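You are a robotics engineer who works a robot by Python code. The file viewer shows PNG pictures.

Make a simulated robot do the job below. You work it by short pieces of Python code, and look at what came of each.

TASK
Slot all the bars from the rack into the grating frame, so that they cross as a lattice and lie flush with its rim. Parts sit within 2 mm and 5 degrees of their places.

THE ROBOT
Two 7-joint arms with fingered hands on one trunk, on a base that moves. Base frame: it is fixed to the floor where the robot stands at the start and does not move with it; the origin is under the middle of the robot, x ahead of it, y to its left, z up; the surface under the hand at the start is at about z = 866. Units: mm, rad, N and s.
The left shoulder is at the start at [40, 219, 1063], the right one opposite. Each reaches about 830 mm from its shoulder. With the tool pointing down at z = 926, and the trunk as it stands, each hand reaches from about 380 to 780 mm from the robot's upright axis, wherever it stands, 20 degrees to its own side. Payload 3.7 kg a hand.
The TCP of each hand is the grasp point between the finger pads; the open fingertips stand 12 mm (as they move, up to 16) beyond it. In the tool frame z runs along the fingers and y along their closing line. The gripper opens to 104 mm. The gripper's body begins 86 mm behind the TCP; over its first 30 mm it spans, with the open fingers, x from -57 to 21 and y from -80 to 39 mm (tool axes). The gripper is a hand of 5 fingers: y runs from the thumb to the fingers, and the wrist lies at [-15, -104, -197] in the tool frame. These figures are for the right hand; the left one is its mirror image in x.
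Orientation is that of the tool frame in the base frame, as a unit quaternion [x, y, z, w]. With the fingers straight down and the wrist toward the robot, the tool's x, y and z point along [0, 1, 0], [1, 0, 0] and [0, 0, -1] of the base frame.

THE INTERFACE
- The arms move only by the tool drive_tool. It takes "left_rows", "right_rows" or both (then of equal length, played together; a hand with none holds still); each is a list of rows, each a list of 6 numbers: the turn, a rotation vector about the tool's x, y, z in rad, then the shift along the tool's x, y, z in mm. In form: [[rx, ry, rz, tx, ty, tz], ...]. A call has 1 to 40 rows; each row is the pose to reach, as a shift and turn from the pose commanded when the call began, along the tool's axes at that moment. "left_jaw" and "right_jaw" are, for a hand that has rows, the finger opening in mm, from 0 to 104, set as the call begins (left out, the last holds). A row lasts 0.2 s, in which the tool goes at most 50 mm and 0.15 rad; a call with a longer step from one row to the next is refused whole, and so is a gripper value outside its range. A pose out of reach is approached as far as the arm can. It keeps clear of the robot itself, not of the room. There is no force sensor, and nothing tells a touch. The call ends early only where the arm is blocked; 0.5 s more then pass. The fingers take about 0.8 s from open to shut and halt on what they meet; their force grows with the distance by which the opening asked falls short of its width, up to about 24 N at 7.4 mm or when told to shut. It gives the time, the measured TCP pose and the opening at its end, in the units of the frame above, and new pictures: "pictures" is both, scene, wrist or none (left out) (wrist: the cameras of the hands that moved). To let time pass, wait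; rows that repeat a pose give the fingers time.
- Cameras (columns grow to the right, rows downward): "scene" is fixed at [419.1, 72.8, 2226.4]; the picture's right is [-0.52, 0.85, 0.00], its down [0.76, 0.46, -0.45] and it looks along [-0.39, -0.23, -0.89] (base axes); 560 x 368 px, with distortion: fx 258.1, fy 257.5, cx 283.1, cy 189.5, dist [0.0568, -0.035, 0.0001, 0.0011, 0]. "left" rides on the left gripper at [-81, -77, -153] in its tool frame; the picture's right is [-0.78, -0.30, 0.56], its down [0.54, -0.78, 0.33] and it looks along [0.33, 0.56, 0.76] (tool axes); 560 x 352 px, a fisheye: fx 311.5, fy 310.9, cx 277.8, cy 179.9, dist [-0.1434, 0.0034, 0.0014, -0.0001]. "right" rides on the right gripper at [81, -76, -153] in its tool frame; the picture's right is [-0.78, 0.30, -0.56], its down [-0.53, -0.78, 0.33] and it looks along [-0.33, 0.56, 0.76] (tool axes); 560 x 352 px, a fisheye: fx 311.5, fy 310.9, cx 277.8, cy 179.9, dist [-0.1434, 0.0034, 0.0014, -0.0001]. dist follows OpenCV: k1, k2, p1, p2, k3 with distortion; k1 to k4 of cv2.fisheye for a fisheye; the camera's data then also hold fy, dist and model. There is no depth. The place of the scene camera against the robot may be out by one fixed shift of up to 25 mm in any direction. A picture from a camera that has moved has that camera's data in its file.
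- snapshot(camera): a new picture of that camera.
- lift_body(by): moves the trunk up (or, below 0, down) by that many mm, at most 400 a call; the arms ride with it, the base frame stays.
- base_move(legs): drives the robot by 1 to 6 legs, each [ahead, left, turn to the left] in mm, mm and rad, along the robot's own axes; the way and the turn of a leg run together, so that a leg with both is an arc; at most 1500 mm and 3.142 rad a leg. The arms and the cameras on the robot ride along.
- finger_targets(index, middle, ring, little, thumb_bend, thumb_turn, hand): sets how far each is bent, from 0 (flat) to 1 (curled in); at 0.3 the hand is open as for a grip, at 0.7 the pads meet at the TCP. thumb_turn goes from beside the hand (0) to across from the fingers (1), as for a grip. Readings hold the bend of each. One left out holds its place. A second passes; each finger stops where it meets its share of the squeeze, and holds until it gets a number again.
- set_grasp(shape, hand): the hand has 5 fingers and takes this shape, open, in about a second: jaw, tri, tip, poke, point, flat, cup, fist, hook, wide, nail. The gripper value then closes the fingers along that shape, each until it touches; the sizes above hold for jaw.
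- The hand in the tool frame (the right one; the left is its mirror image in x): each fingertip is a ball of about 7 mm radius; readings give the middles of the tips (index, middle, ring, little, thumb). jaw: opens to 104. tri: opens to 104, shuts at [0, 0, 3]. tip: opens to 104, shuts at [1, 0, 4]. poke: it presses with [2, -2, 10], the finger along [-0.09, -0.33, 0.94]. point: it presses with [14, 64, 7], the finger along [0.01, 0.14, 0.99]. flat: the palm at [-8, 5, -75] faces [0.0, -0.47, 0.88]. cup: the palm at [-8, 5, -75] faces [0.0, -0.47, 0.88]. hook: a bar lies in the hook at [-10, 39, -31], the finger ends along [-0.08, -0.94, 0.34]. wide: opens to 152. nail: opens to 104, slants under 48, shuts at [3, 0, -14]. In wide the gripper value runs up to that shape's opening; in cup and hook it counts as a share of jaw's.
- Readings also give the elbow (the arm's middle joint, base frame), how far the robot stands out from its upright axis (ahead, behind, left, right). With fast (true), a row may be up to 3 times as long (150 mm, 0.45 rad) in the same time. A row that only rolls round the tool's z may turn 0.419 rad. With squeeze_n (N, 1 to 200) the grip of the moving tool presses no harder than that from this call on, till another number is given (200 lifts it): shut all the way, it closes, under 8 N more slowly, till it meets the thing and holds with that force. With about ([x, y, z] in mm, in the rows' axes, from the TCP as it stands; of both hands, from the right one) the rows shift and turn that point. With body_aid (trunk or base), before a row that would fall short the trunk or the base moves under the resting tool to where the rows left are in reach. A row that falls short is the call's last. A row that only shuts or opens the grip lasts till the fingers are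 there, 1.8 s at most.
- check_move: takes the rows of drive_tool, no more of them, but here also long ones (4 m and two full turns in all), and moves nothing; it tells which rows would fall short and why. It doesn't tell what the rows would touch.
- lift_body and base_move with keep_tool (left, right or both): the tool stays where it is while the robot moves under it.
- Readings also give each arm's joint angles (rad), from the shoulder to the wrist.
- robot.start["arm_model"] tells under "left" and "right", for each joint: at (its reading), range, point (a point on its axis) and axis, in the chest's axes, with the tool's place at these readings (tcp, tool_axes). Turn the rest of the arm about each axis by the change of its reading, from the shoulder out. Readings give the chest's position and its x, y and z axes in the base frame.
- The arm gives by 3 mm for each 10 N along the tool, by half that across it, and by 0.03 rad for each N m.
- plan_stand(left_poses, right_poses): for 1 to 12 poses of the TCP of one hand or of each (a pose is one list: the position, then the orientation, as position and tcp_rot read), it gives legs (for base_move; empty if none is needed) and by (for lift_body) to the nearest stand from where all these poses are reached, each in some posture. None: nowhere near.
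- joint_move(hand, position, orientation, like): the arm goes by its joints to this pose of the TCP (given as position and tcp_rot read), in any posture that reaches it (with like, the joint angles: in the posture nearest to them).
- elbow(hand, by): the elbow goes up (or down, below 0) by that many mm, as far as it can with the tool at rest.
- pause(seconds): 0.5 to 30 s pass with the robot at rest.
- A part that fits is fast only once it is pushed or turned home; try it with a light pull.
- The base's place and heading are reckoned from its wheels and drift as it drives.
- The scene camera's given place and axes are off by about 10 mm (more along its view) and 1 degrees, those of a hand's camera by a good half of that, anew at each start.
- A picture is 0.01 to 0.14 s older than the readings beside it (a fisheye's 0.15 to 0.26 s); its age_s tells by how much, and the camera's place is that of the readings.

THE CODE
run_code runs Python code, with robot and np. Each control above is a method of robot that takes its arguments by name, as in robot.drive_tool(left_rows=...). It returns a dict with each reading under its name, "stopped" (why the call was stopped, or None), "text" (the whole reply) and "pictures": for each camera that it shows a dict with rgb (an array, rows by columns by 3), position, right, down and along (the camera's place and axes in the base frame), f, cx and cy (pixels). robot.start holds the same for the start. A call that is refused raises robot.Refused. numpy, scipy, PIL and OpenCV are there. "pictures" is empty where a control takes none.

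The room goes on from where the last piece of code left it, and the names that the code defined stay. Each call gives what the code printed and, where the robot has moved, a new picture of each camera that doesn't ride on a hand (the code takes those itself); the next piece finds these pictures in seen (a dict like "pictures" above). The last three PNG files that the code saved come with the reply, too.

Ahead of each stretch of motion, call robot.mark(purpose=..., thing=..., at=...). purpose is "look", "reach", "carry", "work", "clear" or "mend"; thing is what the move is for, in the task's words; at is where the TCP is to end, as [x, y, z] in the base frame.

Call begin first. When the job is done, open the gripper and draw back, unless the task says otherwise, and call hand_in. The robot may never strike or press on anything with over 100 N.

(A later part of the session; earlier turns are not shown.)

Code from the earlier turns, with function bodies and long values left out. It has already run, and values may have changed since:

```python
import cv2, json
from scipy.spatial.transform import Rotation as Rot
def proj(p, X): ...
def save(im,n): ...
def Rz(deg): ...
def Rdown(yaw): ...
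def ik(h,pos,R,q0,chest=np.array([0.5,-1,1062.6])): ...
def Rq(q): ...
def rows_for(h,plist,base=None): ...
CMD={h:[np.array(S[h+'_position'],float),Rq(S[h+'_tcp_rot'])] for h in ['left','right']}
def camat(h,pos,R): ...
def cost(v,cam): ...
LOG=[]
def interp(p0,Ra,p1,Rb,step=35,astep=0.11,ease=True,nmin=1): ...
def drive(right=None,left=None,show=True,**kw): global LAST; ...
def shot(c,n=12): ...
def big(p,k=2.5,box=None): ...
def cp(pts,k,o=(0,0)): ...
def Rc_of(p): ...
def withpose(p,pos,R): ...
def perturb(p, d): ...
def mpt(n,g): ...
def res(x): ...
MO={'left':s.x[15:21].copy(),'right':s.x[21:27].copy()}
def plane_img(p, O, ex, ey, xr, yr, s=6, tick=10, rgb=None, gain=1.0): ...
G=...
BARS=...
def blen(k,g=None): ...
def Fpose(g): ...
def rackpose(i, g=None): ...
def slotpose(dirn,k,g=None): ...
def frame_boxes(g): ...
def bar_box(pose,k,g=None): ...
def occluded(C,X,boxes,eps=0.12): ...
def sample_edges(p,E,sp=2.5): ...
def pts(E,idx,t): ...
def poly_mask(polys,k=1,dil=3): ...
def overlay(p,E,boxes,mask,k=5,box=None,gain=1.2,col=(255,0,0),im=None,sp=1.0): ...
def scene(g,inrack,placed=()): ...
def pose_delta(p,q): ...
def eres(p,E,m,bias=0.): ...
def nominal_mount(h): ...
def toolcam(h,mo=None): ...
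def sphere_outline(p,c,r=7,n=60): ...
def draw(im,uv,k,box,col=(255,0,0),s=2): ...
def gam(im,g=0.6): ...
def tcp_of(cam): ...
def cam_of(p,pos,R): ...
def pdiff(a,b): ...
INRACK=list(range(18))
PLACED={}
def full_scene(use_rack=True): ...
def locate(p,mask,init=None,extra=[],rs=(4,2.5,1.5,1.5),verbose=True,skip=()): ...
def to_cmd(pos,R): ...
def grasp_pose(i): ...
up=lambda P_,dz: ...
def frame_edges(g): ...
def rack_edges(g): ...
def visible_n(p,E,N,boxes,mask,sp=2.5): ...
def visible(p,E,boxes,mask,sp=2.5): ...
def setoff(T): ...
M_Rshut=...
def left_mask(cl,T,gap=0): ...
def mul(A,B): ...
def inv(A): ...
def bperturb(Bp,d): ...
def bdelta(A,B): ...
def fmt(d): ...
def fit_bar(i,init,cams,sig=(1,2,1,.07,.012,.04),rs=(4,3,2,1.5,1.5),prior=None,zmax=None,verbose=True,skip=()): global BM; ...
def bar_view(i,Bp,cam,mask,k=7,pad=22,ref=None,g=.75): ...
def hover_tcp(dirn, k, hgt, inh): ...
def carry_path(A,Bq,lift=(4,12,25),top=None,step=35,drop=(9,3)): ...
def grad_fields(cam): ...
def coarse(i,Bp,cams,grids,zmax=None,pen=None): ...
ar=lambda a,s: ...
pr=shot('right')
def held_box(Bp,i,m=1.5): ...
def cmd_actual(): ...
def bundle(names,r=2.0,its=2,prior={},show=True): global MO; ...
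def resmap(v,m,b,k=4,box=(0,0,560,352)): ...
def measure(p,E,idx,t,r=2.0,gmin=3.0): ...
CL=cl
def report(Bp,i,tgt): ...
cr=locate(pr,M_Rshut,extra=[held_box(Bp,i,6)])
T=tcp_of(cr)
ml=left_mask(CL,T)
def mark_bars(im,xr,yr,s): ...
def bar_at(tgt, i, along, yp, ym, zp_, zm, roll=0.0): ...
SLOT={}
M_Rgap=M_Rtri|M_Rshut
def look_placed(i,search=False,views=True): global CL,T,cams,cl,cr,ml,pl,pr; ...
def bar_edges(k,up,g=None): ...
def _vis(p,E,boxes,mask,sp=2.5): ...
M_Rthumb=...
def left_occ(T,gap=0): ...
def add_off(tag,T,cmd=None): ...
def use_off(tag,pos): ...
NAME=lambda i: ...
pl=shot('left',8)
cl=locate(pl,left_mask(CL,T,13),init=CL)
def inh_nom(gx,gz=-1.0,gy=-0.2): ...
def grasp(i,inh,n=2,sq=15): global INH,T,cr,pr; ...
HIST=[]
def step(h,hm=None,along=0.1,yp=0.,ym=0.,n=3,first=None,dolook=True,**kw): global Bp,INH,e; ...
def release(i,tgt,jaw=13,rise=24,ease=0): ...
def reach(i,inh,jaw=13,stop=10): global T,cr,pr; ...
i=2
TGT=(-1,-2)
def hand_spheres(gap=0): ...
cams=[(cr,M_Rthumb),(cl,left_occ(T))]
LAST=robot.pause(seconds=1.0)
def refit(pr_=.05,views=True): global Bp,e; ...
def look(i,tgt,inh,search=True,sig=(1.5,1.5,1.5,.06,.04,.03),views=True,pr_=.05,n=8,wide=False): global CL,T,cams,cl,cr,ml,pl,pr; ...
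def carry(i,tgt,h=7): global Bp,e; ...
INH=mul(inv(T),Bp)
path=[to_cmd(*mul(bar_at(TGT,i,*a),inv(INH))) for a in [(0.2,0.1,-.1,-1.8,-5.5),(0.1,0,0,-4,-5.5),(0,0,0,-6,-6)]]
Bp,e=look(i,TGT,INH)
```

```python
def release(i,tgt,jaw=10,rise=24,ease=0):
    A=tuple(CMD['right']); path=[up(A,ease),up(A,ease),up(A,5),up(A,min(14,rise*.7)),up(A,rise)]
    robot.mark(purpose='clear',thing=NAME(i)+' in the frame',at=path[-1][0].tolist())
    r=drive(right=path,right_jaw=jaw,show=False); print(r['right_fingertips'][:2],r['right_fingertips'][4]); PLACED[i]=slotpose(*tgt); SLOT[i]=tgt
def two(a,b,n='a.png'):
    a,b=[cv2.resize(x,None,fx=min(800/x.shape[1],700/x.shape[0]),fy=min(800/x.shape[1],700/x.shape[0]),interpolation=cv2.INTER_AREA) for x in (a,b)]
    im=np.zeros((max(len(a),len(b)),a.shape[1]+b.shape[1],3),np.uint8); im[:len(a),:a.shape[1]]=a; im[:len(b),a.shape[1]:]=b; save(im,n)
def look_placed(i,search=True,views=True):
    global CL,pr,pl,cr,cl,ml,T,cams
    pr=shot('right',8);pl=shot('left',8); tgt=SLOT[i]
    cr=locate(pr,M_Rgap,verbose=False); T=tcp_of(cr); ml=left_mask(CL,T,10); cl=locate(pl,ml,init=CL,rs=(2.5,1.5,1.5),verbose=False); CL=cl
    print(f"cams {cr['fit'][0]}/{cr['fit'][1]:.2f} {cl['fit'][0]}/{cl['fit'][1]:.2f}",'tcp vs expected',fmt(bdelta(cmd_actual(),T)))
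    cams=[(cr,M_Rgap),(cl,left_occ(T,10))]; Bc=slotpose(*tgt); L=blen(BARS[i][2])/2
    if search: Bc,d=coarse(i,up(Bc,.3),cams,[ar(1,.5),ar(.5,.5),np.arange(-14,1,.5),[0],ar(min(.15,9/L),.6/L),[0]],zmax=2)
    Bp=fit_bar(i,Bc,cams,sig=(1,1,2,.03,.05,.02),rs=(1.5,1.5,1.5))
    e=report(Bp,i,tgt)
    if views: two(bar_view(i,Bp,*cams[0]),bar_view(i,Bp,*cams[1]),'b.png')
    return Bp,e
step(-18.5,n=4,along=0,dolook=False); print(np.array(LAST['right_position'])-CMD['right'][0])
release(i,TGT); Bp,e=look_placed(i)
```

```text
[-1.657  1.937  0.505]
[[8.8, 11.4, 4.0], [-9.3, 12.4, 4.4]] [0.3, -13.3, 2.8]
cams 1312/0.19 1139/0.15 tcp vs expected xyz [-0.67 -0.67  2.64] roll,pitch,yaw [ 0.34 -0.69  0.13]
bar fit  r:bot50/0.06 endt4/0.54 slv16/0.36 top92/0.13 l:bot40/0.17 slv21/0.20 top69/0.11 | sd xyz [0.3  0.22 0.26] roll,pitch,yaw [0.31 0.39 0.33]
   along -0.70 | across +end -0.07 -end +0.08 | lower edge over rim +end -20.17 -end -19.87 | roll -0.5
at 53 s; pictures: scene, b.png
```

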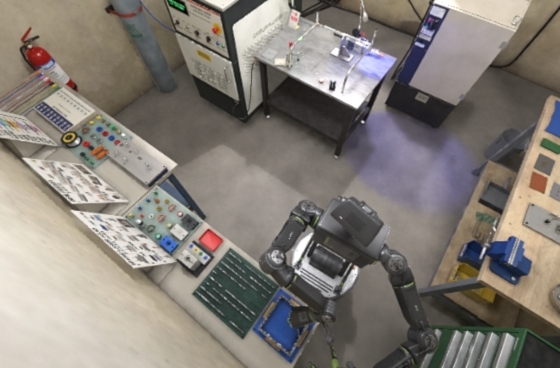

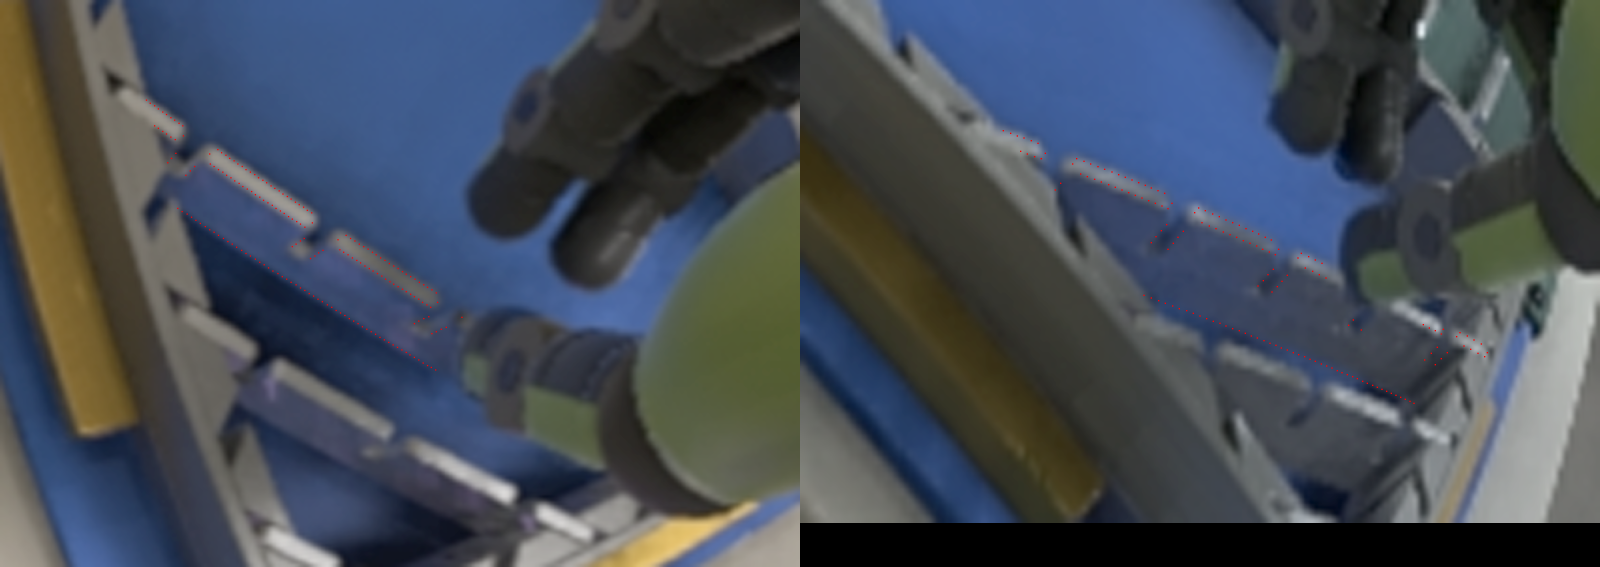

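```python
def edge_dx(h_,kinds=('slv','endv','endt')):
    i_=h_['i']; e_,n_=bar_edges(BARS[i_][2],BARS[i_][3]); n_=np.array(n_); Bq=h_['Bp']
    for cam,mask in [(h_['cr'],M_Rthumb),(h_['cl'],left_occ(h_['T']))]:
        E=e_@Bq[1].T+Bq[0]; idx,t=_vis(cam,E,[bar_box(Bq,BARS[i_][2])],mask,1.0); kp=np.isin(n_[idx],kinds); m=measure(cam,E,idx[kp],t[kp],1.8,1.5)
        X=pts(E,m['idx'],m['t']); g=((proj(cam,X+.01*Bq[1][:,0])-proj(cam,X))*m['n']).sum(1)/.01
        print(cam['hand'],' | '.join(f"{n_[j]} x={e_[j,0,0]:.1f} y={e_[j,0,1]:.1f}: {np.median((m['off']/g)[m['idx']==j]):+.2f} w{np.mean(m['w'][m['idx']==j]):.1f}" for j in sorted(set(m['idx']),key=lambda j:e_[j,0,0])))
for h_ in [h for h in HIST if h['i']==2][:4]: edge_dx(h_)
h_=[h for h in HIST if h['i']==2][0]; Bq=h_['Bp']
ims=[plane_img(c,Bq[0]+Bq[1][:,1]*y,-Bq[1][:,0],-Bq[1][:,2],(-72,0),(-24,8),20,2,gain=1.7) for c,y in ((h_['cl'],-1.5),(h_['cr'],-1.5))]
ims.append(plane_img(h_['cr'],Bq[0],-Bq[1][:,0],Bq[1][:,1],(-72,0),(-6,6),20,2,gain=1.3))
save(np.vstack(ims),'a.png'); print(blen(2)/2)
```

```text
right endt x=2.6 y=-0.9: +1.18 w0.3 | endt x=23.3 y=-0.9: +0.19 w0.8 | slv x=24.0 y=-1.5: +0.86 w0.6 | slv x=27.8 y=-1.5: -0.93 w0.3 | endt x=28.5 y=-0.9: -0.28 w0.9 | endt x=49.2 y=-0.9: +0.46 w0.8 | slv x=49.9 y=-1.5: -0.08 w0.5 | slv x=53.7 y=-1.5: -0.87 w0.5 | endt x=54.4 y=-0.9: -0.48 w1.0 | endv x=66.9 y=-1.5: +0.27 w0.7 | endt x=66.9 y=-0.9: -0.13 w0.9 | endv x=66.9 y=1.5: -0.09 w0.8
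left endt x=-66.9 y=-0.9: +3.91 w1.0 | endv x=-66.9 y=-1.5: -2.20 w0.6 | endt x=-54.4 y=-0.9: -1.19 w1.0 | slv x=-53.7 y=-1.5: -1.26 w0.8 | slv x=-49.9 y=-1.5: -1.44 w0.8 | slv x=1.9 y=-1.5: -1.09 w0.6 | endt x=2.6 y=-0.9: -0.25 w0.6 | endt x=23.3 y=-0.9: -1.45 w1.0 | slv x=24.0 y=-1.5: +0.22 w0.9 | slv x=27.8 y=-1.5: -0.23 w0.7 | endt x=28.5 y=-0.9: -0.44 w0.8 | endt x=49.2 y=-0.9: +0.37 w0.8 | slv x=49.9 y=-1.5: +1.42 w0.9 | slv x=53.7 y=-1.5: -0.57 w0.7 | endt x=54.4 y=-0.9: -0.66 w1.0 | endv x=66.9 y=-1.5: +0.32 w0.6 | endt x=66.9 y=-0.9: +0.97 w0.9 | endv x=66.9 y=1.5: +0.00 w0.7
right endt x=2.6 y=-0.9: -0.72 w0.8 | endt x=23.3 y=-0.9: +0.76 w0.8 | slv x=24.0 y=-1.5: +0.63 w0.4 | slv x=27.8 y=-1.5: -0.70 w0.4 | endt x=28.5 y=-0.9: -0.44 w0.8 | endt x=49.2 y=-0.9: -0.39 w0.9 | slv x=49.9 y=-1.5: -0.46 w0.5 | slv x=53.7 y=-1.5: -0.78 w0.6 | endt x=54.4 y=-0.9: -0.72 w0.9 | endv x=66.9 y=-1.5: +0.13 w0.7 | endt x=66.9 y=-0.9: -0.22 w1.0 | endv x=66.9 y=1.5: +0.01 w0.8
left endt x=-66.9 y=-0.9: +3.95 w1.0 | endv x=-66.9 y=-1.5: -0.68 w0.9 | endt x=-54.4 y=-0.9: +0.30 w1.0 | slv x=-53.7 y=-1.5: -0.10 w0.9 | slv x=-49.9 y=-1.5: -0.56 w0.9 | endt x=2.6 y=-0.9: -2.73 w0.9 | endt x=23.3 y=-0.9: +1.33 w0.9 | slv x=24.0 y=-1.5: -0.89 w0.8 | slv x=27.8 y=-1.5: -0.13 w0.6 | endt x=28.5 y=-0.9: -0.45 w0.7 | endt x=49.2 y=-0.9: +0.73 w0.9 | slv x=49.9 y=-1.5: +1.22 w0.8 | slv x=53.7 y=-1.5: -0.55 w0.6 | endt x=54.4 y=-0.9: -0.45 w1.0 | endv x=66.9 y=-1.5: +0.17 w0.7 | endt x=66.9 y=-0.9: +0.56 w0.9 | endv x=66.9 y=1.5: -0.19 w0.7
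right endt x=2.6 y=-0.9: -1.08 w0.8 | endt x=23.3 y=-0.9: +0.64 w0.8 | slv x=24.0 y=-1.5: -0.06 w0.4 | slv x=27.8 y=-1.5: -0.74 w0.4 | endt x=28.5 y=-0.9: -0.35 w0.8 | endt x=49.2 y=-0.9: -0.25 w0.9 | slv x=49.9 y=-1.5: -0.41 w0.5 | slv x=53.7 y=-1.5: -0.73 w0.6 | endt x=54.4 y=-0.9: -0.70 w0.9 | endv x=66.9 y=-1.5: +0.18 w0.7 | endt x=66.9 y=-0.9: -0.19 w1.0 | endv x=66.9 y=1.5: +0.05 w0.8
left endt x=-66.9 y=-0.9: +3.73 w1.0 | endv x=-66.9 y=-1.5: -2.43 w1.0 | endt x=-54.4 y=-0.9: +0.90 w1.0 | slv x=-53.7 y=-1.5: -0.05 w0.9 | slv x=-49.9 y=-1.5: +0.05 w0.9 | endt x=2.6 y=-0.9: -2.08 w0.9 | endt x=23.3 y=-0.9: -1.19 w0.9 | slv x=24.0 y=-1.5: -0.91 w0.9 | slv x=27.8 y=-1.5: -0.18 w0.7 | endt x=28.5 y=-0.9: -0.73 w0.8 | endt x=49.2 y=-0.9: +0.57 w0.9 | slv x=49.9 y=-1.5: +1.06 w0.8 | slv x=53.7 y=-1.5: -0.64 w0.5 | endt x=54.4 y=-0.9: -0.54 w1.0 | endv x=66.9 y=-1.5: +0.63 w0.7 | endt x=66.9 y=-0.9: +0.74 w0.9 | endv x=66.9 y=1.5: -0.15 w0.7
right endt x=2.6 y=-0.9: -1.05 w0.8 | endt x=23.3 y=-0.9: +0.68 w0.8 | slv x=24.0 y=-1.5: +0.50 w0.3 | slv x=27.8 y=-1.5: -0.81 w0.4 | endt x=28.5 y=-0.9: -0.35 w0.9 | endt x=49.2 y=-0.9: -0.18 w0.9 | slv x=49.9 y=-1.5: -0.49 w0.5 | slv x=53.7 y=-1.5: -0.81 w0.5 | endv x=66.9 y=-1.5: +0.36 w0.6 | endt x=66.9 y=-0.9: -0.23 w1.0 | endv x=66.9 y=1.5: +0.12 w0.8
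left endt x=-66.9 y=-0.9: +0.32 w1.0 | endv x=-66.9 y=-1.5: -0.65 w0.8 | endt x=-54.4 y=-0.9: +0.61 w1.0 | slv x=-53.7 y=-1.5: +0.04 w0.9 | slv x=-49.9 y=-1.5: -0.21 w0.9 | endt x=2.6 y=-0.9: +0.75 w0.8 | endt x=23.3 y=-0.9: -1.00 w0.9 | slv x=24.0 y=-1.5: -0.75 w0.8 | slv x=27.8 y=-1.5: -1.29 w0.7 | endt x=28.5 y=-0.9: -0.67 w0.7 | endt x=49.2 y=-0.9: +0.80 w0.9 | slv x=49.9 y=-1.5: +1.27 w0.8 | slv x=53.7 y=-1.5: -0.50 w0.6 | endt x=54.4 y=-0.9: -0.58 w1.0 | endv x=66.9 y=-1.5: +0.42 w0.6 | endt x=66.9 y=-0.9: +0.36 w0.9 | endv x=66.9 y=1.5: -0.06 w0.6
66.93760502004014
at 53 s; pictures: a.png
```

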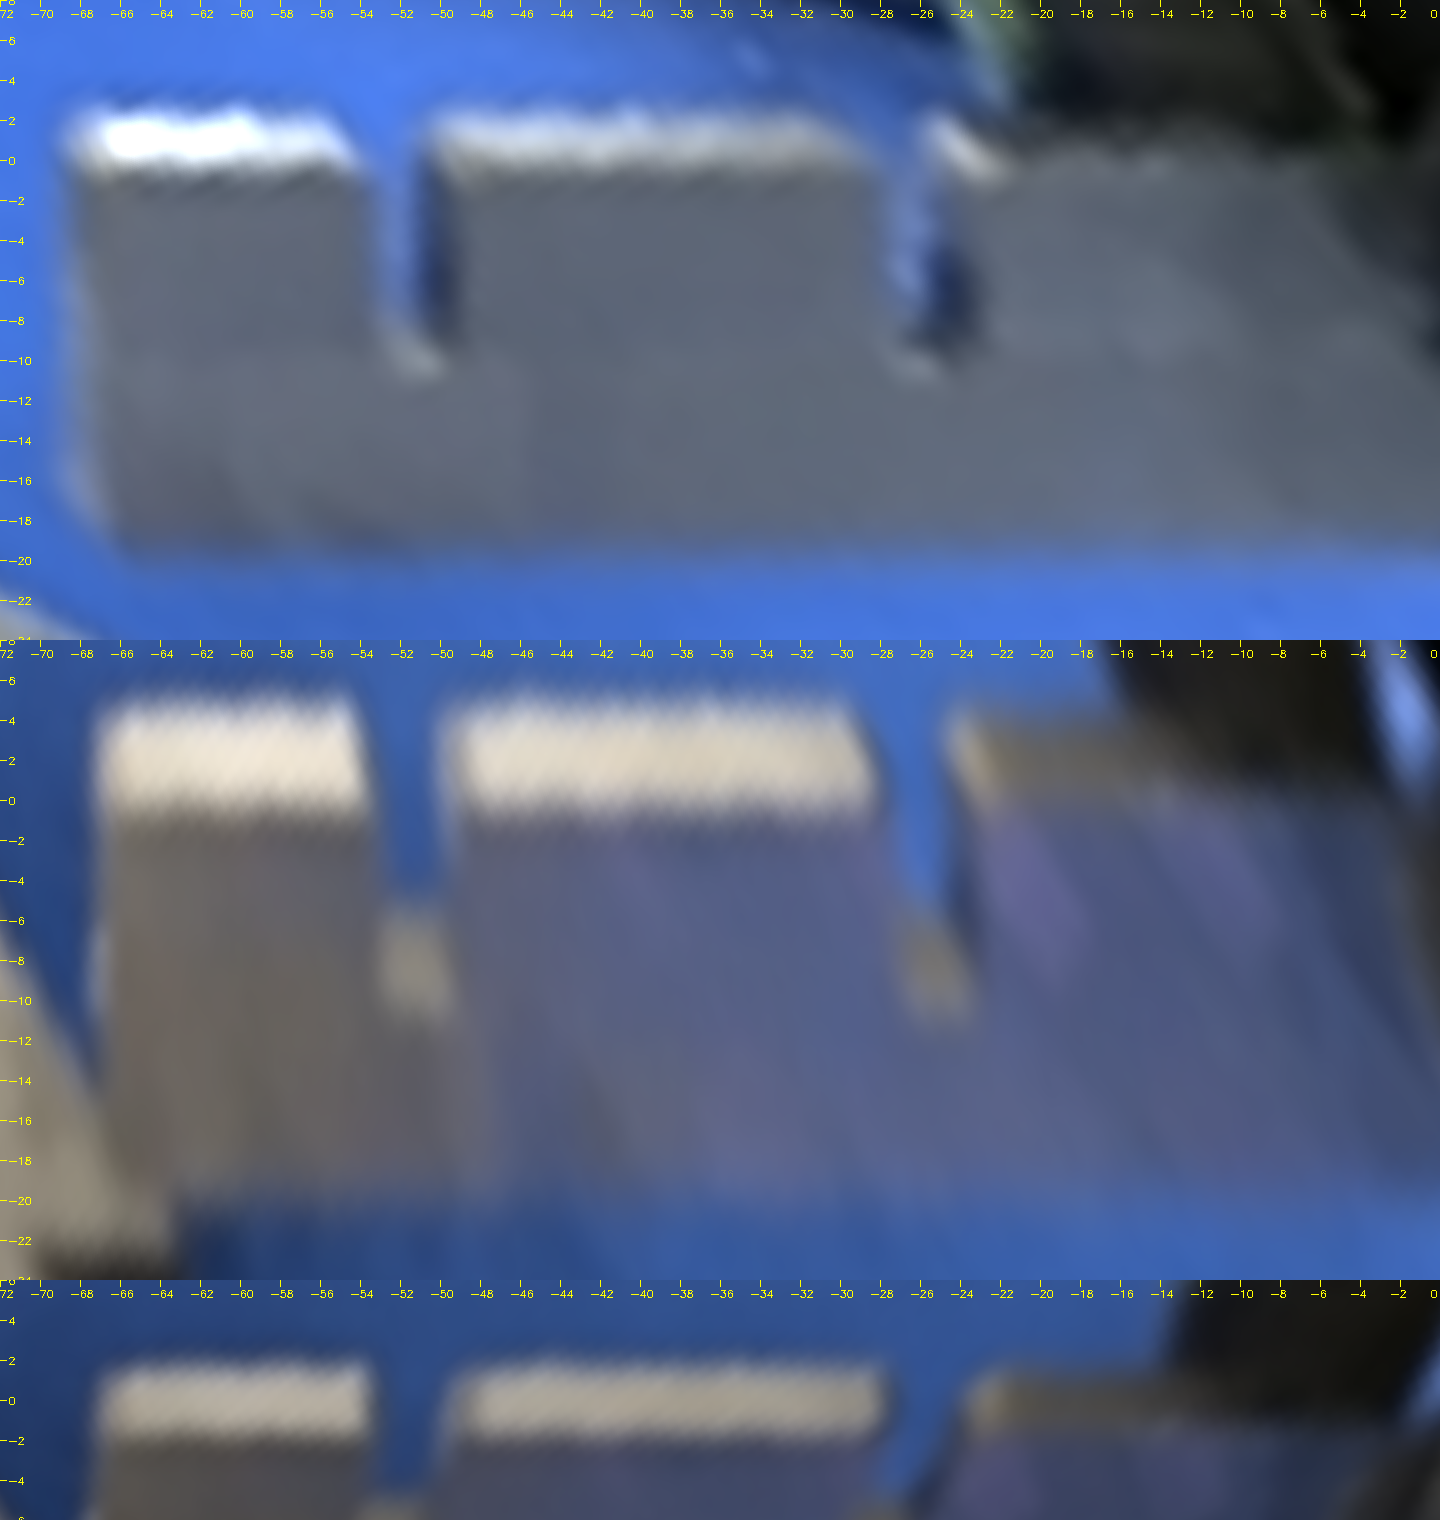

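```python
G['L0']+=1.1; G['ve']+=0.55; G['sw']=4.6
def reach(i,inh,jaw=10,stop=11):
    global pr,cr,T
    aim=mul(rackpose(i),inv(inh)); use_off('rack',aim[0]); gp=to_cmd(*aim)
    A=tuple(CMD['right']); b=up(gp,stop+17); seg=interp(*A,*b,step=36,astep=.105); n=len(seg); top=max(A[0][2],922)
    path=[(np.array([p[0],p[1],max(p[2],top+3-(top+3-b[0][2])*max(0,((j+1)/n-.65)/.35)**2) if j<n-1 else p[2]]),R) for j,(p,R) in enumerate(seg)]
    path+=[up(gp,stop+6),up(gp,stop)]
    ck=robot.check_move(right_rows=rows_for('right',path+[gp]))['text']
    if not ck.startswith('every row'): print(ck); raise RuntimeError('reach')
    robot.mark(purpose='reach',thing=NAME(i)+' in the rack',at=gp[0].tolist())
    r=drive(right=path,show=False,**({} if abs(LAST['right_finger_gap']-jaw)<3 else dict(right_jaw=jaw)))
    pr=shot('right',6); cr=locate(pr,M_Rgap,verbose=False); T=tcp_of(cr); add_off('rack',T); setoff(T)
    d=bdelta(up(aim,stop),T); print(f"cam {cr['fit'][0]}/{cr['fit'][1]:.2f}",'tcp vs aim',fmt(d),r['right_joint angles'])
    if cr['fit'][1]>0.32 or cr['fit'][0]<400 or np.abs(d[:3]).max()>5:
        E,N,B=full_scene(); save(overlay(cr,E,B,M_Rgap,3,(0,0,480,352),sp=2),'c.png'); raise RuntimeError('check fit')
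    return d
def grasp(i,inh,n=3,sq=15):
    global pr,cr,T,INH
    aim=mul(rackpose(i),inv(inh)); gp=to_cmd(*aim)
    drive(right=interp(*CMD['right'],*gp,nmin=n,ease=True),show=False)
    r=drive(right=[gp],right_jaw=0,squeeze_n=sq,show=False)
    pr=shot('right',6); cr=locate(pr,M_Rshut,verbose=False); T=tcp_of(cr); setoff(T)
    print(f"cam {cr['fit'][0]}/{cr['fit'][1]:.2f}",'tcp vs aim',fmt(bdelta(aim,T)),r['right_fingertips'][:2],r['right_fingertips'][4])
    Bc,d=coarse(i,rackpose(i),[(cr,M_Rthumb)],[ar(1,.5),ar(2.5,.25),[0],[0],[0],ar(.01,.005)],zmax=3)
    Bp=fit_bar(i,Bc,[(cr,M_Rthumb)],sig=(.7,1.5,.3,.08,.005,.02),zmax=9,rs=(1.5,1.5),prior=rackpose(i),verbose=False)
    m=bdelta(T,Bp); print('vs rack',fmt(bdelta(rackpose(i),Bp)),'| in hand',fmt(m))
    INH=(np.array([m[0]+.2,np.clip(m[1]+.7,-1,2),m[2]-.6]),inh[1])
    if m[2]>1.8 or np.abs(m[1])>3: save(bar_view(i,Bp,cr,M_Rthumb),'c.png'); raise RuntimeError('check grip')
i=11; TGT=(-1,-1); INH=inh_nom(4.4)
reach(i,INH); grasp(i,INH); carry(i,TGT)
```

```text
cam 1725/0.10 tcp vs aim xyz [-0.12  0.23 -0.24] roll,pitch,yaw [-0.22 -0.06  0.13] [2.157, 1.484, -2.11, 2.056, -2.002, 1.016, -2.363]
cam 1717/0.10 tcp vs aim xyz [ 1.53  0.61 -0.61] roll,pitch,yaw [0.09 0.39 0.17] [[8.9, 6.3, 4.3], [-9.4, 6.1, 4.0]] [-0.2, -8.4, 2.1]
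vs rack xyz [-0.   -0.07 -0.04] roll,pitch,yaw [-1.1  -0.03  0.02] | in hand xyz [ 2.87 -0.89 -0.42] roll,pitch,yaw [ 4.01 -0.43 -0.14]
[[7.9, 4.6, 3.5], [-9.9, 5.0, 4.0]] [-0.3, -7.2, 1.8] [2.004, 0.101, -1.899, 1.674, -1.691, 1.775, -0.815]
cams 1392/0.23 1084/0.15 tcp vs expected xyz [ 2.26 -0.5   0.07] roll,pitch,yaw [ 0.17  0.06 -0.1 ]
bar fit  r:bot88/0.09 endt9/0.68 endv14/0.34 slv25/0.53 top162/0.15 l:bot91/0.06 endv21/0.22 slv34/0.12 top119/0.08 | sd xyz [0.14 0.1  0.1 ] roll,pitch,yaw [0.26 0.09 0.08]
in hand xyz [ 2.31  0.08 -1.53] roll,pitch,yaw [ 6.51 -1.35  0.16]
   along +1.06 | across +end -0.63 -end -0.93 | lower edge over rim +end 5.32 -end 9.52 | roll +1.5
at 62 s; pictures: scene, a.png
```

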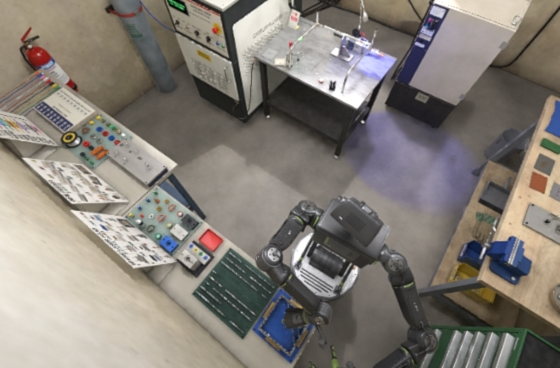

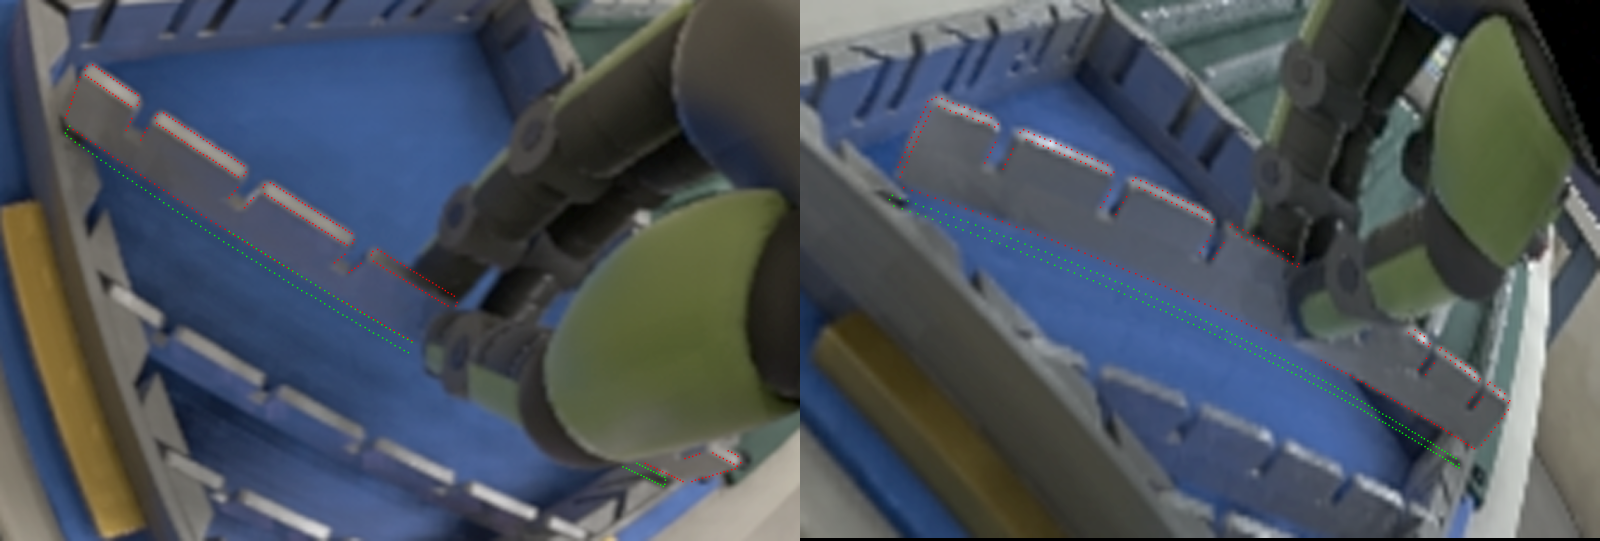

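```python
step(1.8,along=0)
```

```text
cams 1435/0.23 1092/0.14 tcp vs expected xyz [-1.77  0.75  0.25] roll,pitch,yaw [-0.27  0.17  0.02]
bar fit  r:bot85/0.17 endt9/0.73 endv18/0.21 slv26/0.53 top166/0.16 l:bot89/0.09 endv25/0.15 slv31/0.26 top113/0.08 | sd xyz [0.11 0.1  0.11] roll,pitch,yaw [0.27 0.09 0.07]
in hand xyz [ 2.29  0.1  -1.57] roll,pitch,yaw [ 6.41 -1.36  0.11]
   along -1.74 | across +end +0.85 -end +0.98 | lower edge over rim +end 1.90 -end 1.40 | roll -0.4
at 64 s; pictures: scene, a.png
```

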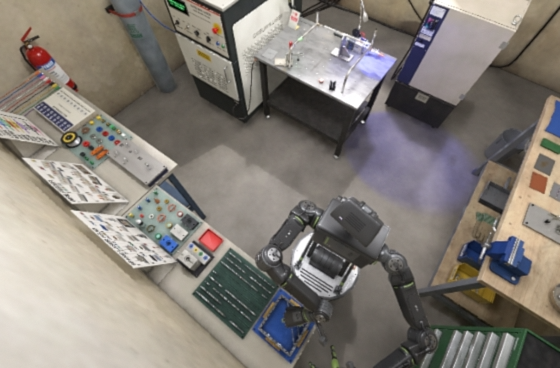

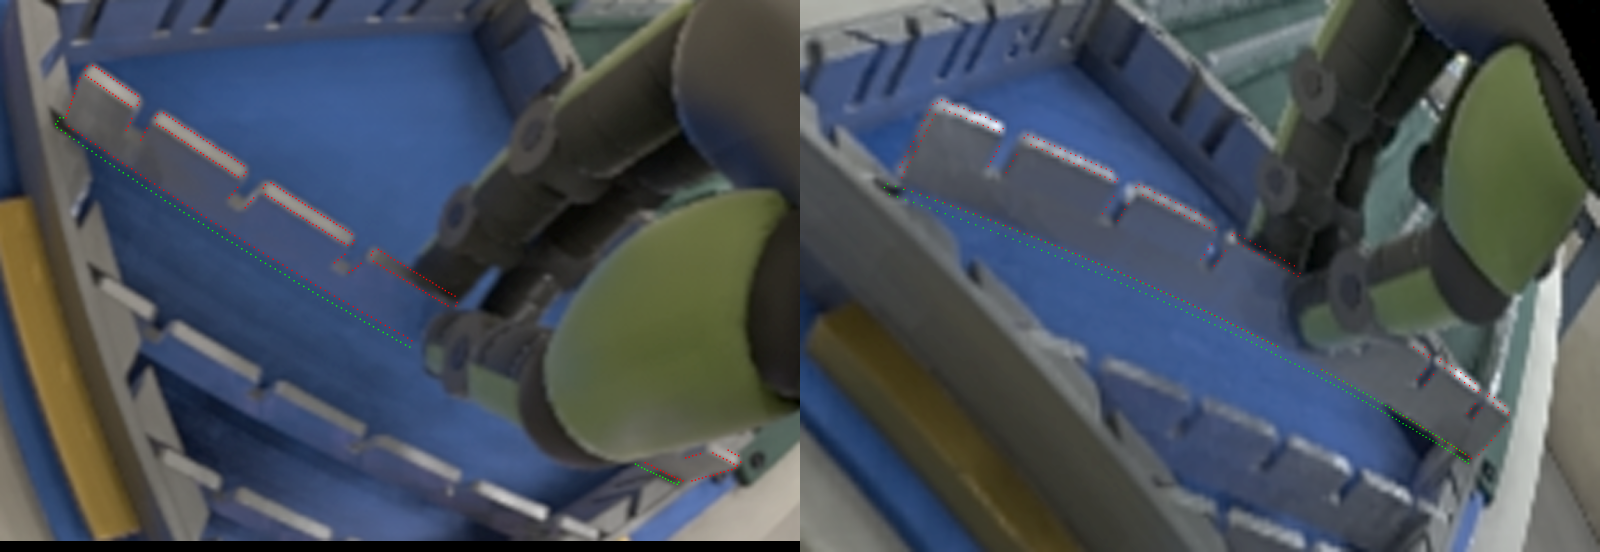

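```python
for h_ in HIST:
    o=h_['T'][0]-h_['cmd'][0]; w=np.degrees(Rot.from_matrix(h_['T'][1]@h_['cmd'][1].T).as_rotvec()); Rb=slotpose(-1,0)[1]
    print(h_['i'],h_.get('t'),'cmd z %.1f'%h_['cmd'][0][2],'off(bar axes)',(Rb.T@o).round(2),(Rb.T@w).round(2),'left cam',(h_['cl']['position']-HIST[0]['cl']['position']).round(2),'rightcam read err',(Rb.T@(h_['T'][0]-tcp_of(perturb(dict(h_['cr']),np.zeros(6)))[0])).round(1) if 0 else '')
for l in LOG[-12:]: print(l[1]['t'],l[1]['chest position'],l[1]['robot x, y, heading'],l[1]['right_joint angles'])
```

```text
8 None cmd z 922.6 off(bar axes) [-1.    1.96 -0.02] [-0.04 -0.16 -0.05] left cam [0. 0. 0.] rightcam read err 
8 None cmd z 915.7 off(bar axes) [-1.15  2.54 -0.2 ] [ 0.09 -0.15 -0.06] left cam [ 0.36  0.61 -0.31] rightcam read err 
8 None cmd z 910.5 off(bar axes) [-0.25  1.97 -0.87] [-0.15  0.17 -0.28] left cam [ 0.26  0.31 -0.52] rightcam read err 
8 None cmd z 906.1 off(bar axes) [ 0.02  2.15 -3.11] [-0.39  0.01 -0.05] left cam [ 0.05  0.55 -0.25] rightcam read err 
2 None cmd z 924.8 off(bar axes) [0.28 2.55 0.16] [-0.19 -0.3   0.08] left cam [ 0.28  0.6  -0.25] rightcam read err 
2 None cmd z 918.0 off(bar axes) [0.26 2.5  0.02] [-0.11 -0.    0.03] left cam [ 0.39  0.58 -0.2 ] rightcam read err 
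2 None cmd z 918.0 off(bar axes) [-0.28  2.13  0.19] [-0.07 -0.01  0.02] left cam [ 0.25  0.53 -0.2 ] rightcam read err 
2 None cmd z 916.9 off(bar axes) [-0.44  2.86 -0.45] [-0.04 -0.13  0.2 ] left cam [ 0.3   0.44 -0.13] rightcam read err 
2 None cmd z 911.9 off(bar axes) [-0.53  2.03  0.23] [ 0.02 -0.17  0.14] left cam [ 0.27  0.53 -0.1 ] rightcam read err 
2 49.6 cmd z 909.7 off(bar axes) [-0.61  1.95 -1.61] [-0.24  0.8  -0.19] left cam [ 0.4   0.67 -0.26] rightcam read err 
11 62.4 cmd z 923.4 off(bar axes) [2.31 1.79 0.53] [ 0.06 -0.18 -0.1 ] left cam [ 0.42  0.02 -0.29] rightcam read err 
11 64.2 cmd z 917.7 off(bar axes) [0.55 2.57 0.73] [-0.21 -0.01 -0.09] left cam [ 0.45  0.55 -0.25] rightcam read err 
44.6 [-48.0, 160.4, 1062.3] [-49.2, 157.7, -0.001] [1.998, 0.051, -1.864, 1.682, -1.665, 1.822, -0.761]
45.7 [-48.0, 160.5, 1062.3] [-49.2, 157.7, -0.001] [1.986, 0.044, -1.871, 1.681, -1.665, 1.826, -0.738]
47.7 [-48.0, 160.3, 1062.3] [-49.2, 157.6, -0.001] [1.988, 0.063, -1.869, 1.705, -1.686, 1.801, -0.752]
48.8 [-48.1, 160.4, 1062.3] [-49.2, 157.6, -0.001] [1.977, 0.058, -1.876, 1.707, -1.691, 1.796, -0.742]
49.6 [-47.9, 160.5, 1062.3] [-49.2, 157.7, -0.001] [1.976, 0.044, -1.881, 1.686, -1.682, 1.808, -0.768]
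50.9 [-47.9, 160.5, 1062.3] [-49.2, 157.6, -0.001] [1.951, 0.038, -1.902, 1.7, -1.71, 1.787, -0.742]
52.9 [-48.5, 160.0, 1063.3] [-49.2, 157.6, -0.001] [2.0, 0.049, -1.885, 1.695, -1.672, 1.796, -0.773]
56.7 [-48.5, 157.8, 1062.8] [-49.2, 157.6, -0.001] [2.157, 1.484, -2.11, 2.056, -2.002, 1.016, -2.363]
57.6 [-48.4, 157.8, 1062.8] [-49.2, 157.6, -0.001] [2.129, 1.482, -2.121, 2.051, -2.018, 0.986, -2.349]
58.5 [-48.4, 157.8, 1062.8] [-49.2, 157.7, -0.001] [2.129, 1.48, -2.121, 2.049, -2.018, 0.986, -2.349]
62.4 [-47.4, 161.0, 1063.4] [-49.2, 157.6, -0.001] [2.004, 0.101, -1.899, 1.674, -1.691, 1.775, -0.815]
64.2 [-47.4, 160.9, 1063.4] [-49.2, 157.6, -0.001] [2.002, 0.103, -1.915, 1.719, -1.723, 1.772, -0.763]
at 64 s; pictures: none, as the robot has not moved
```

```python
def enter(hs=(1.2,0.2,-1.3,-2.8),along=0.,y=0.,**kw):
    global INH,Bp,e
    INH=mul(inv(T),Bp); setoff(T)
    drive(right=[to_cmd(*mul(bar_at(TGT,i,along,y,y,h,h),inv(INH))) for h in hs],show=False)
    Bp,e=look(i,TGT,INH,**kw)
enter(y=.15)
```

```text
cams 1456/0.25 1092/0.14 tcp vs expected xyz [-0.58 -0.39 -2.43] roll,pitch,yaw [ 0.05  0.16 -0.02]
bar fit  r:bot70/0.08 endt9/0.63 endv20/0.53 slv23/0.31 top156/0.14 l:bot78/0.10 endv28/0.14 slv32/0.25 top104/0.11 | sd xyz [0.12 0.11 0.13] roll,pitch,yaw [0.28 0.11 0.09]
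in hand xyz [ 2.29 -0.39 -2.08] roll,pitch,yaw [ 6.28 -1.57 -2.94]
   along -0.73 | across +end -6.01 -end +3.99 | lower edge over rim +end -0.34 -end 0.39 | roll -0.1
at 65 s; pictures: scene, a.png
```

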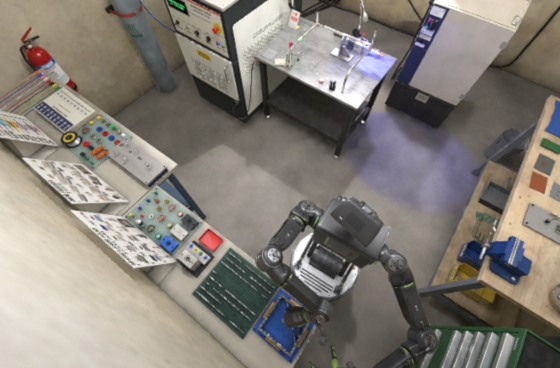

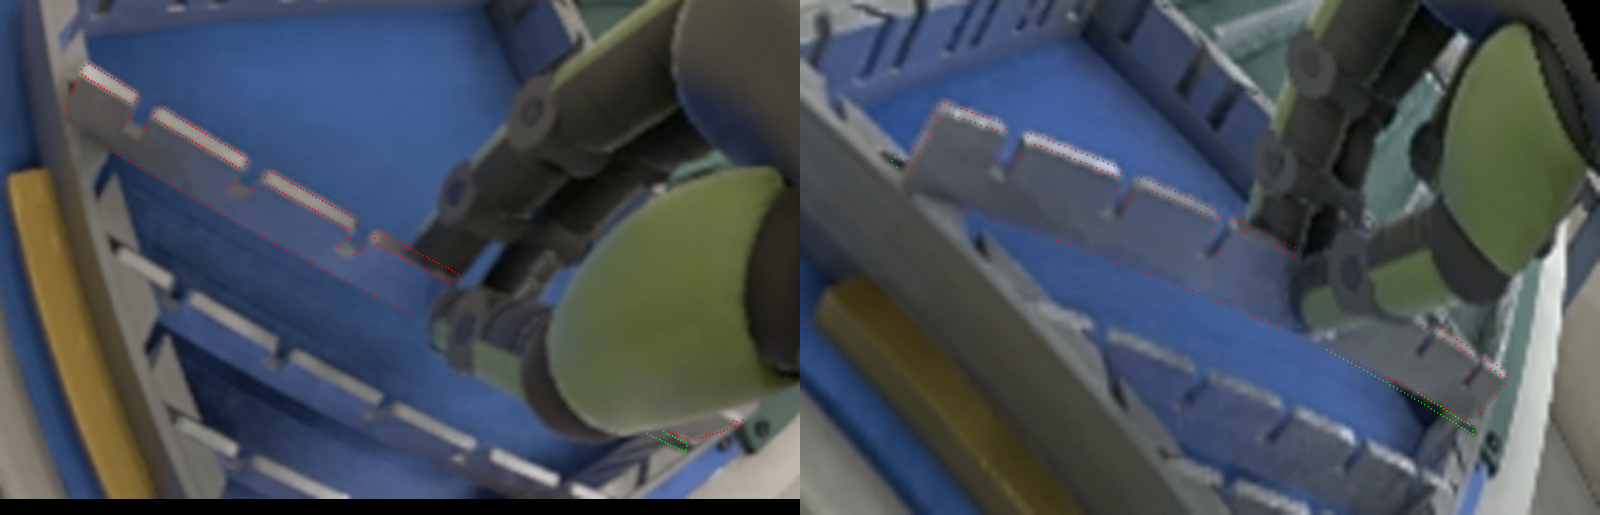

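```python
print(LOG[-1][1]['right_fingertips'],LOG[-1][1]['right_bend'])
INH=mul(inv(T),Bp)     # OFF stays that of the unloaded arm
a=up(tuple(CMD['right']),4.0); b=to_cmd(*mul(bar_at(TGT,i,0,0,0,2.5,2.5),inv(INH)))
robot.mark(purpose='mend',thing=NAME(i)+' that rests on the rim',at=b[0].tolist())
r=drive(right=[a]+interp(*a,*b,nmin=3),squeeze_n=200); print(r['right_fingertips'],r['right_bend'])
Bp,e=look(i,TGT,INH,wide=True)
```

```text
[[8.6, 4.1, 3.9], [-9.9, 5.0, 4.0], [-25.1, -4.3, -66.6], [-37.4, -5.7, -70.7], [-0.3, -7.2, 1.8]] [0.7, 0.7, 1.0, 1.0, 0.7, 1.0]
right t 66.8 pos [428.8 120.6 917.9] err [-1.26 -0.49 -0.23] rot [-0.26  0.06  0.09] gap 0.1 stopped None
[[11.3, 2.9, 2.6], [-9.4, 5.1, 3.5], [-25.1, -4.3, -66.6], [-37.4, -5.7, -70.7], [-0.3, -7.2, 1.8]] [0.71, 0.7, 1.0, 1.0, 0.7, 1.0]
cams 1471/0.25 1087/0.14 tcp vs expected xyz [-1.12 -0.26 -0.12] roll,pitch,yaw [-0.   -0.33  0.1 ]
bar fit  r:bot44/0.82 endt6/0.56 endv8/0.26 slv16/0.51 top113/0.77 l:bot84/0.18 endv17/0.37 slv19/0.47 top110/0.18 | sd xyz [0.14 0.15 0.15] roll,pitch,yaw [0.47 0.13 0.14]
in hand xyz [ 1.64 -3.29 -4.48] roll,pitch,yaw [ 5.96 -2.63 -4.7 ]
   along -2.14 | across +end -5.94 -end -0.86 | lower edge over rim +end 2.19 -end 7.01 | roll -0.3
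at 67 s; pictures: scene, a.png
```

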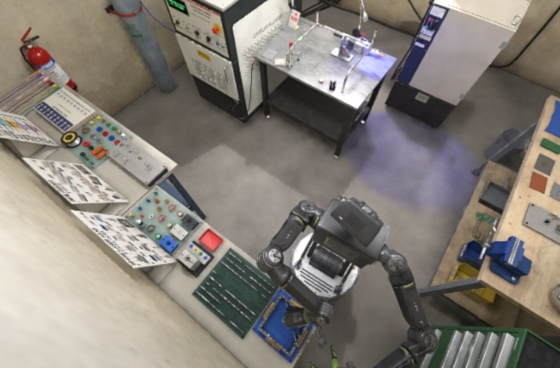

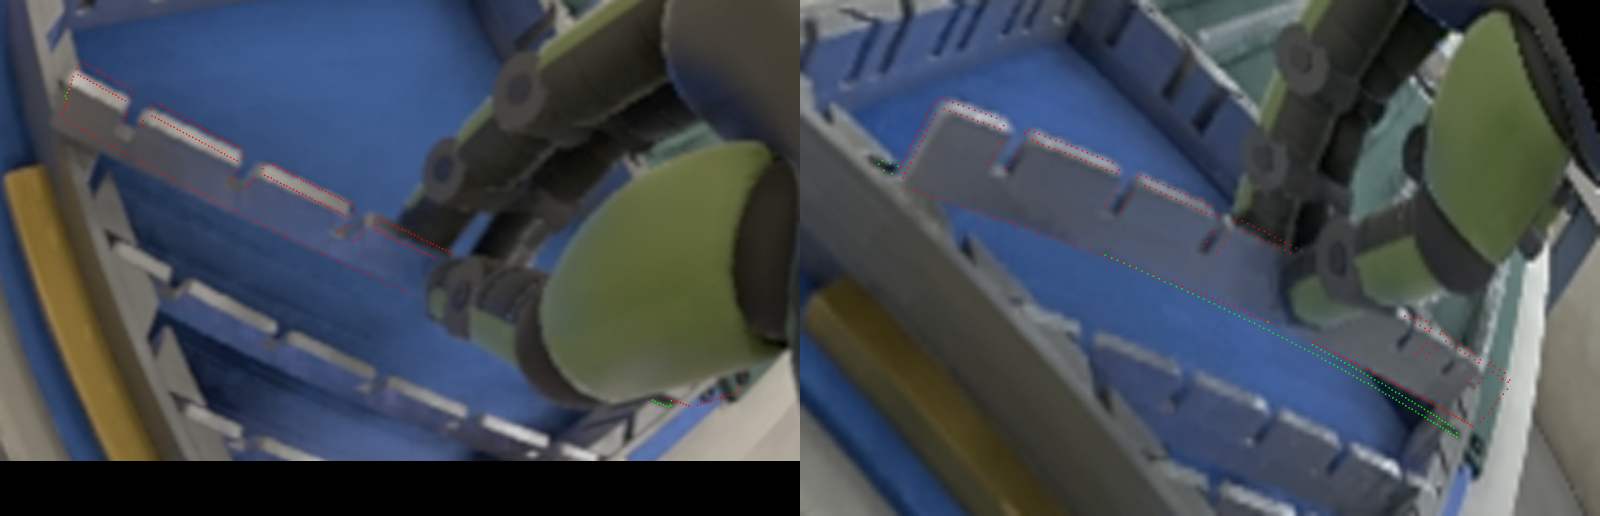

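```python
def widefit(B0_,yr=.2,pr_=.06):
    global Bp,e
    L=blen(BARS[i][2])/2; sa=min(.02,.7/L)
    Bc,d=coarse(i,B0_,cams,[ar(2,1),ar(2.5,.5),ar(1.5,.75),[0],ar(pr_,sa),ar(yr,sa)]); print('coarse',fmt(d))
    Bc,d=coarse(i,Bc,cams,[ar(1.5,.5),ar(1.5,.5),ar(1.5,.5),ar(.06,.03),ar(2*sa,sa),ar(3*sa,sa)]); print('coarse',fmt(d))
    Bp=fit_bar(i,Bc,cams,sig=(2,2,2,.1,.05,.05),rs=(2,1.5,1.5,1.5)); print('in hand',fmt(bdelta(T,Bp))); e=report(Bp,i,TGT)
    two(bar_view(i,Bp,*cams[0],ref=slotpose(*TGT)),bar_view(i,Bp,*cams[1],ref=slotpose(*TGT)))
widefit(bperturb(mul(T,INH),np.array([0,-1,0,0,0,-.1])),.1)
box=(225,170,330,275)
save(np.hstack([gam(big(h_['cr'],5,box),.6) for h_ in HIST[-3:]]),'b.png')
```

```text
coarse xyz [0.  0.5 0. ] roll,pitch,yaw [ 0.    2.14 -0.58]
coarse xyz [0. 0. 0.] roll,pitch,yaw [0. 0. 0.]
bar fit  r:bot72/0.11 endt10/1.08 endv9/0.55 slv22/0.26 top152/0.16 l:bot79/0.09 endv31/0.13 slv32/0.31 top102/0.11 | sd xyz [0.11 0.14 0.14] roll,pitch,yaw [0.26 0.12 0.12]
in hand xyz [ 2.46 -0.8  -1.9 ] roll,pitch,yaw [ 6.44  1.04 -9.13]
   along -0.21 | across +end -10.81 -end +9.30 | lower edge over rim +end 5.52 -end -0.84 | roll +0.1
at 67 s; pictures: a.png, b.png
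```

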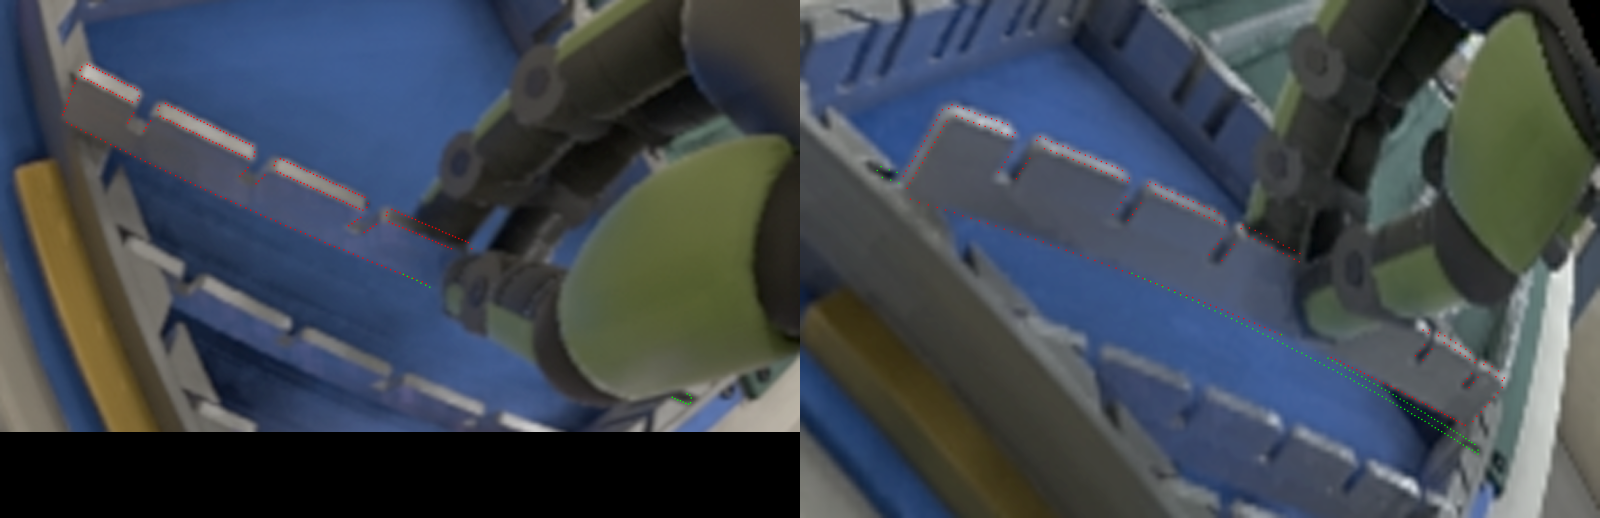

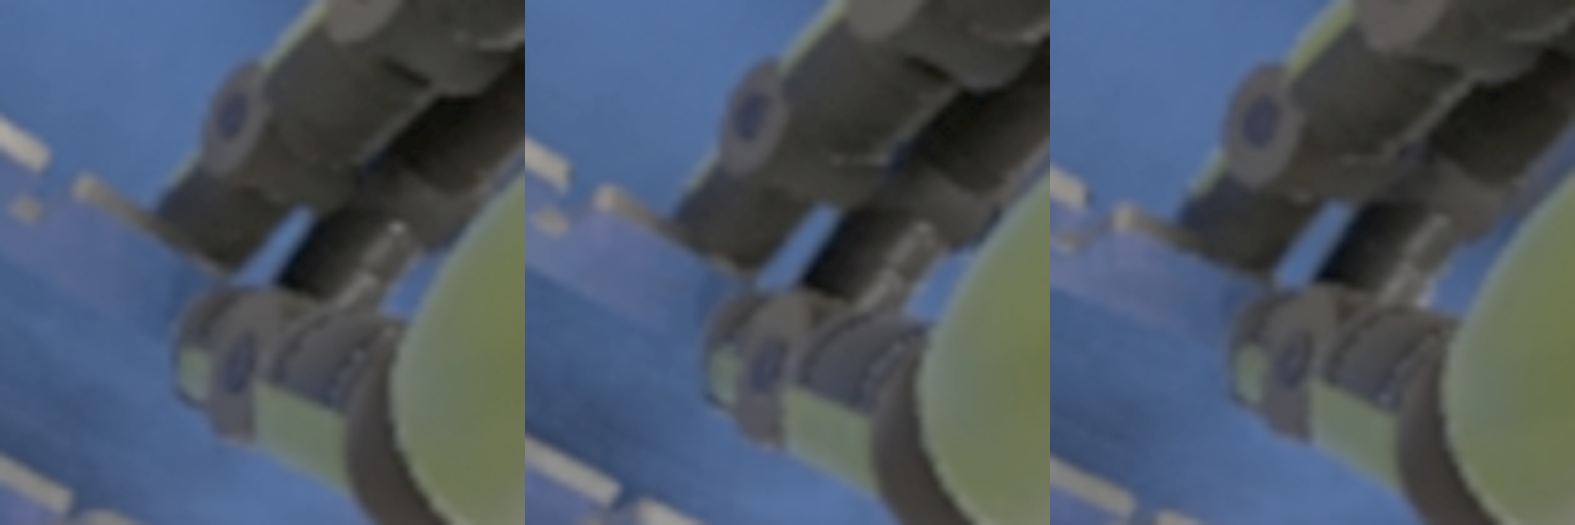

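```python
INH=mul(inv(T),Bp); setoff(T)
a=to_cmd(*mul(bar_at(TGT,i,0,-10.8,9.3,6.5,4),inv(INH))); b=to_cmd(*mul(bar_at(TGT,i,0,-4,4,6,6),inv(INH)))
r=drive(right=[a]+interp(*a,*b,nmin=3),squeeze_n=7); print(r['right_fingertips'],r['right_bend'])
Bp,e=look(i,TGT,INH,search=False,views=False); widefit(mul(T,INH),.16)
```

```text
right t 68.0 pos [429.2 121.6 921.3] err [-1.81  0.41 -0.59] rot [-0.09 -0.15 -0.01] gap 0.1 stopped None
[[9.3, 4.7, 4.2], [-9.4, 5.1, 3.5], [-25.0, -3.8, -65.8], [-37.4, -5.7, -70.7], [-0.2, -7.4, 2.3]] [0.7, 0.7, 1.0, 1.0, 0.69, 1.0]
cams 1593/0.25 1106/0.14 tcp vs expected xyz [ 1.25 -0.61 -0.41] roll,pitch,yaw [-0.1   0.33 -0.03]
bar fit  r:bot15/0.32 endt5/0.93 endv19/0.48 slv1/0.85 top44/0.60 l:bot30/0.37 endv6/0.29 slv12/0.37 top105/0.50 | sd xyz [0.21 0.22 0.19] roll,pitch,yaw [0.7  0.18 0.22]
in hand xyz [ 2.99  0.   -1.63] roll,pitch,yaw [ 9.71  2.42 -9.59]
   along +2.35 | across +end -5.59 -end +4.19 | lower edge over rim +end 9.33 -end 3.06 | roll +3.0
coarse xyz [0.  0.5 0. ] roll,pitch,yaw [ 0.   -0.43  5.86]
coarse xyz [ 0.5 -0.5 -0.5] roll,pitch,yaw [-3.44 -0.43  0.43]
bar fit  r:bot76/0.18 endt8/0.79 endv21/0.14 slv18/0.36 top159/0.15 l:bot94/0.08 endv25/0.35 slv30/0.18 top128/0.09 | sd xyz [0.13 0.09 0.1 ] roll,pitch,yaw [0.29 0.09 0.07]
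in hand xyz [ 2.8  -0.71 -2.15] roll,pitch,yaw [ 3.92 -0.06 -2.98]
   along +1.41 | across +end +6.51 -end -5.50 | lower edge over rim +end 5.82 -end 7.42 | roll -2.6
at 68 s; pictures: scene, a.png
```

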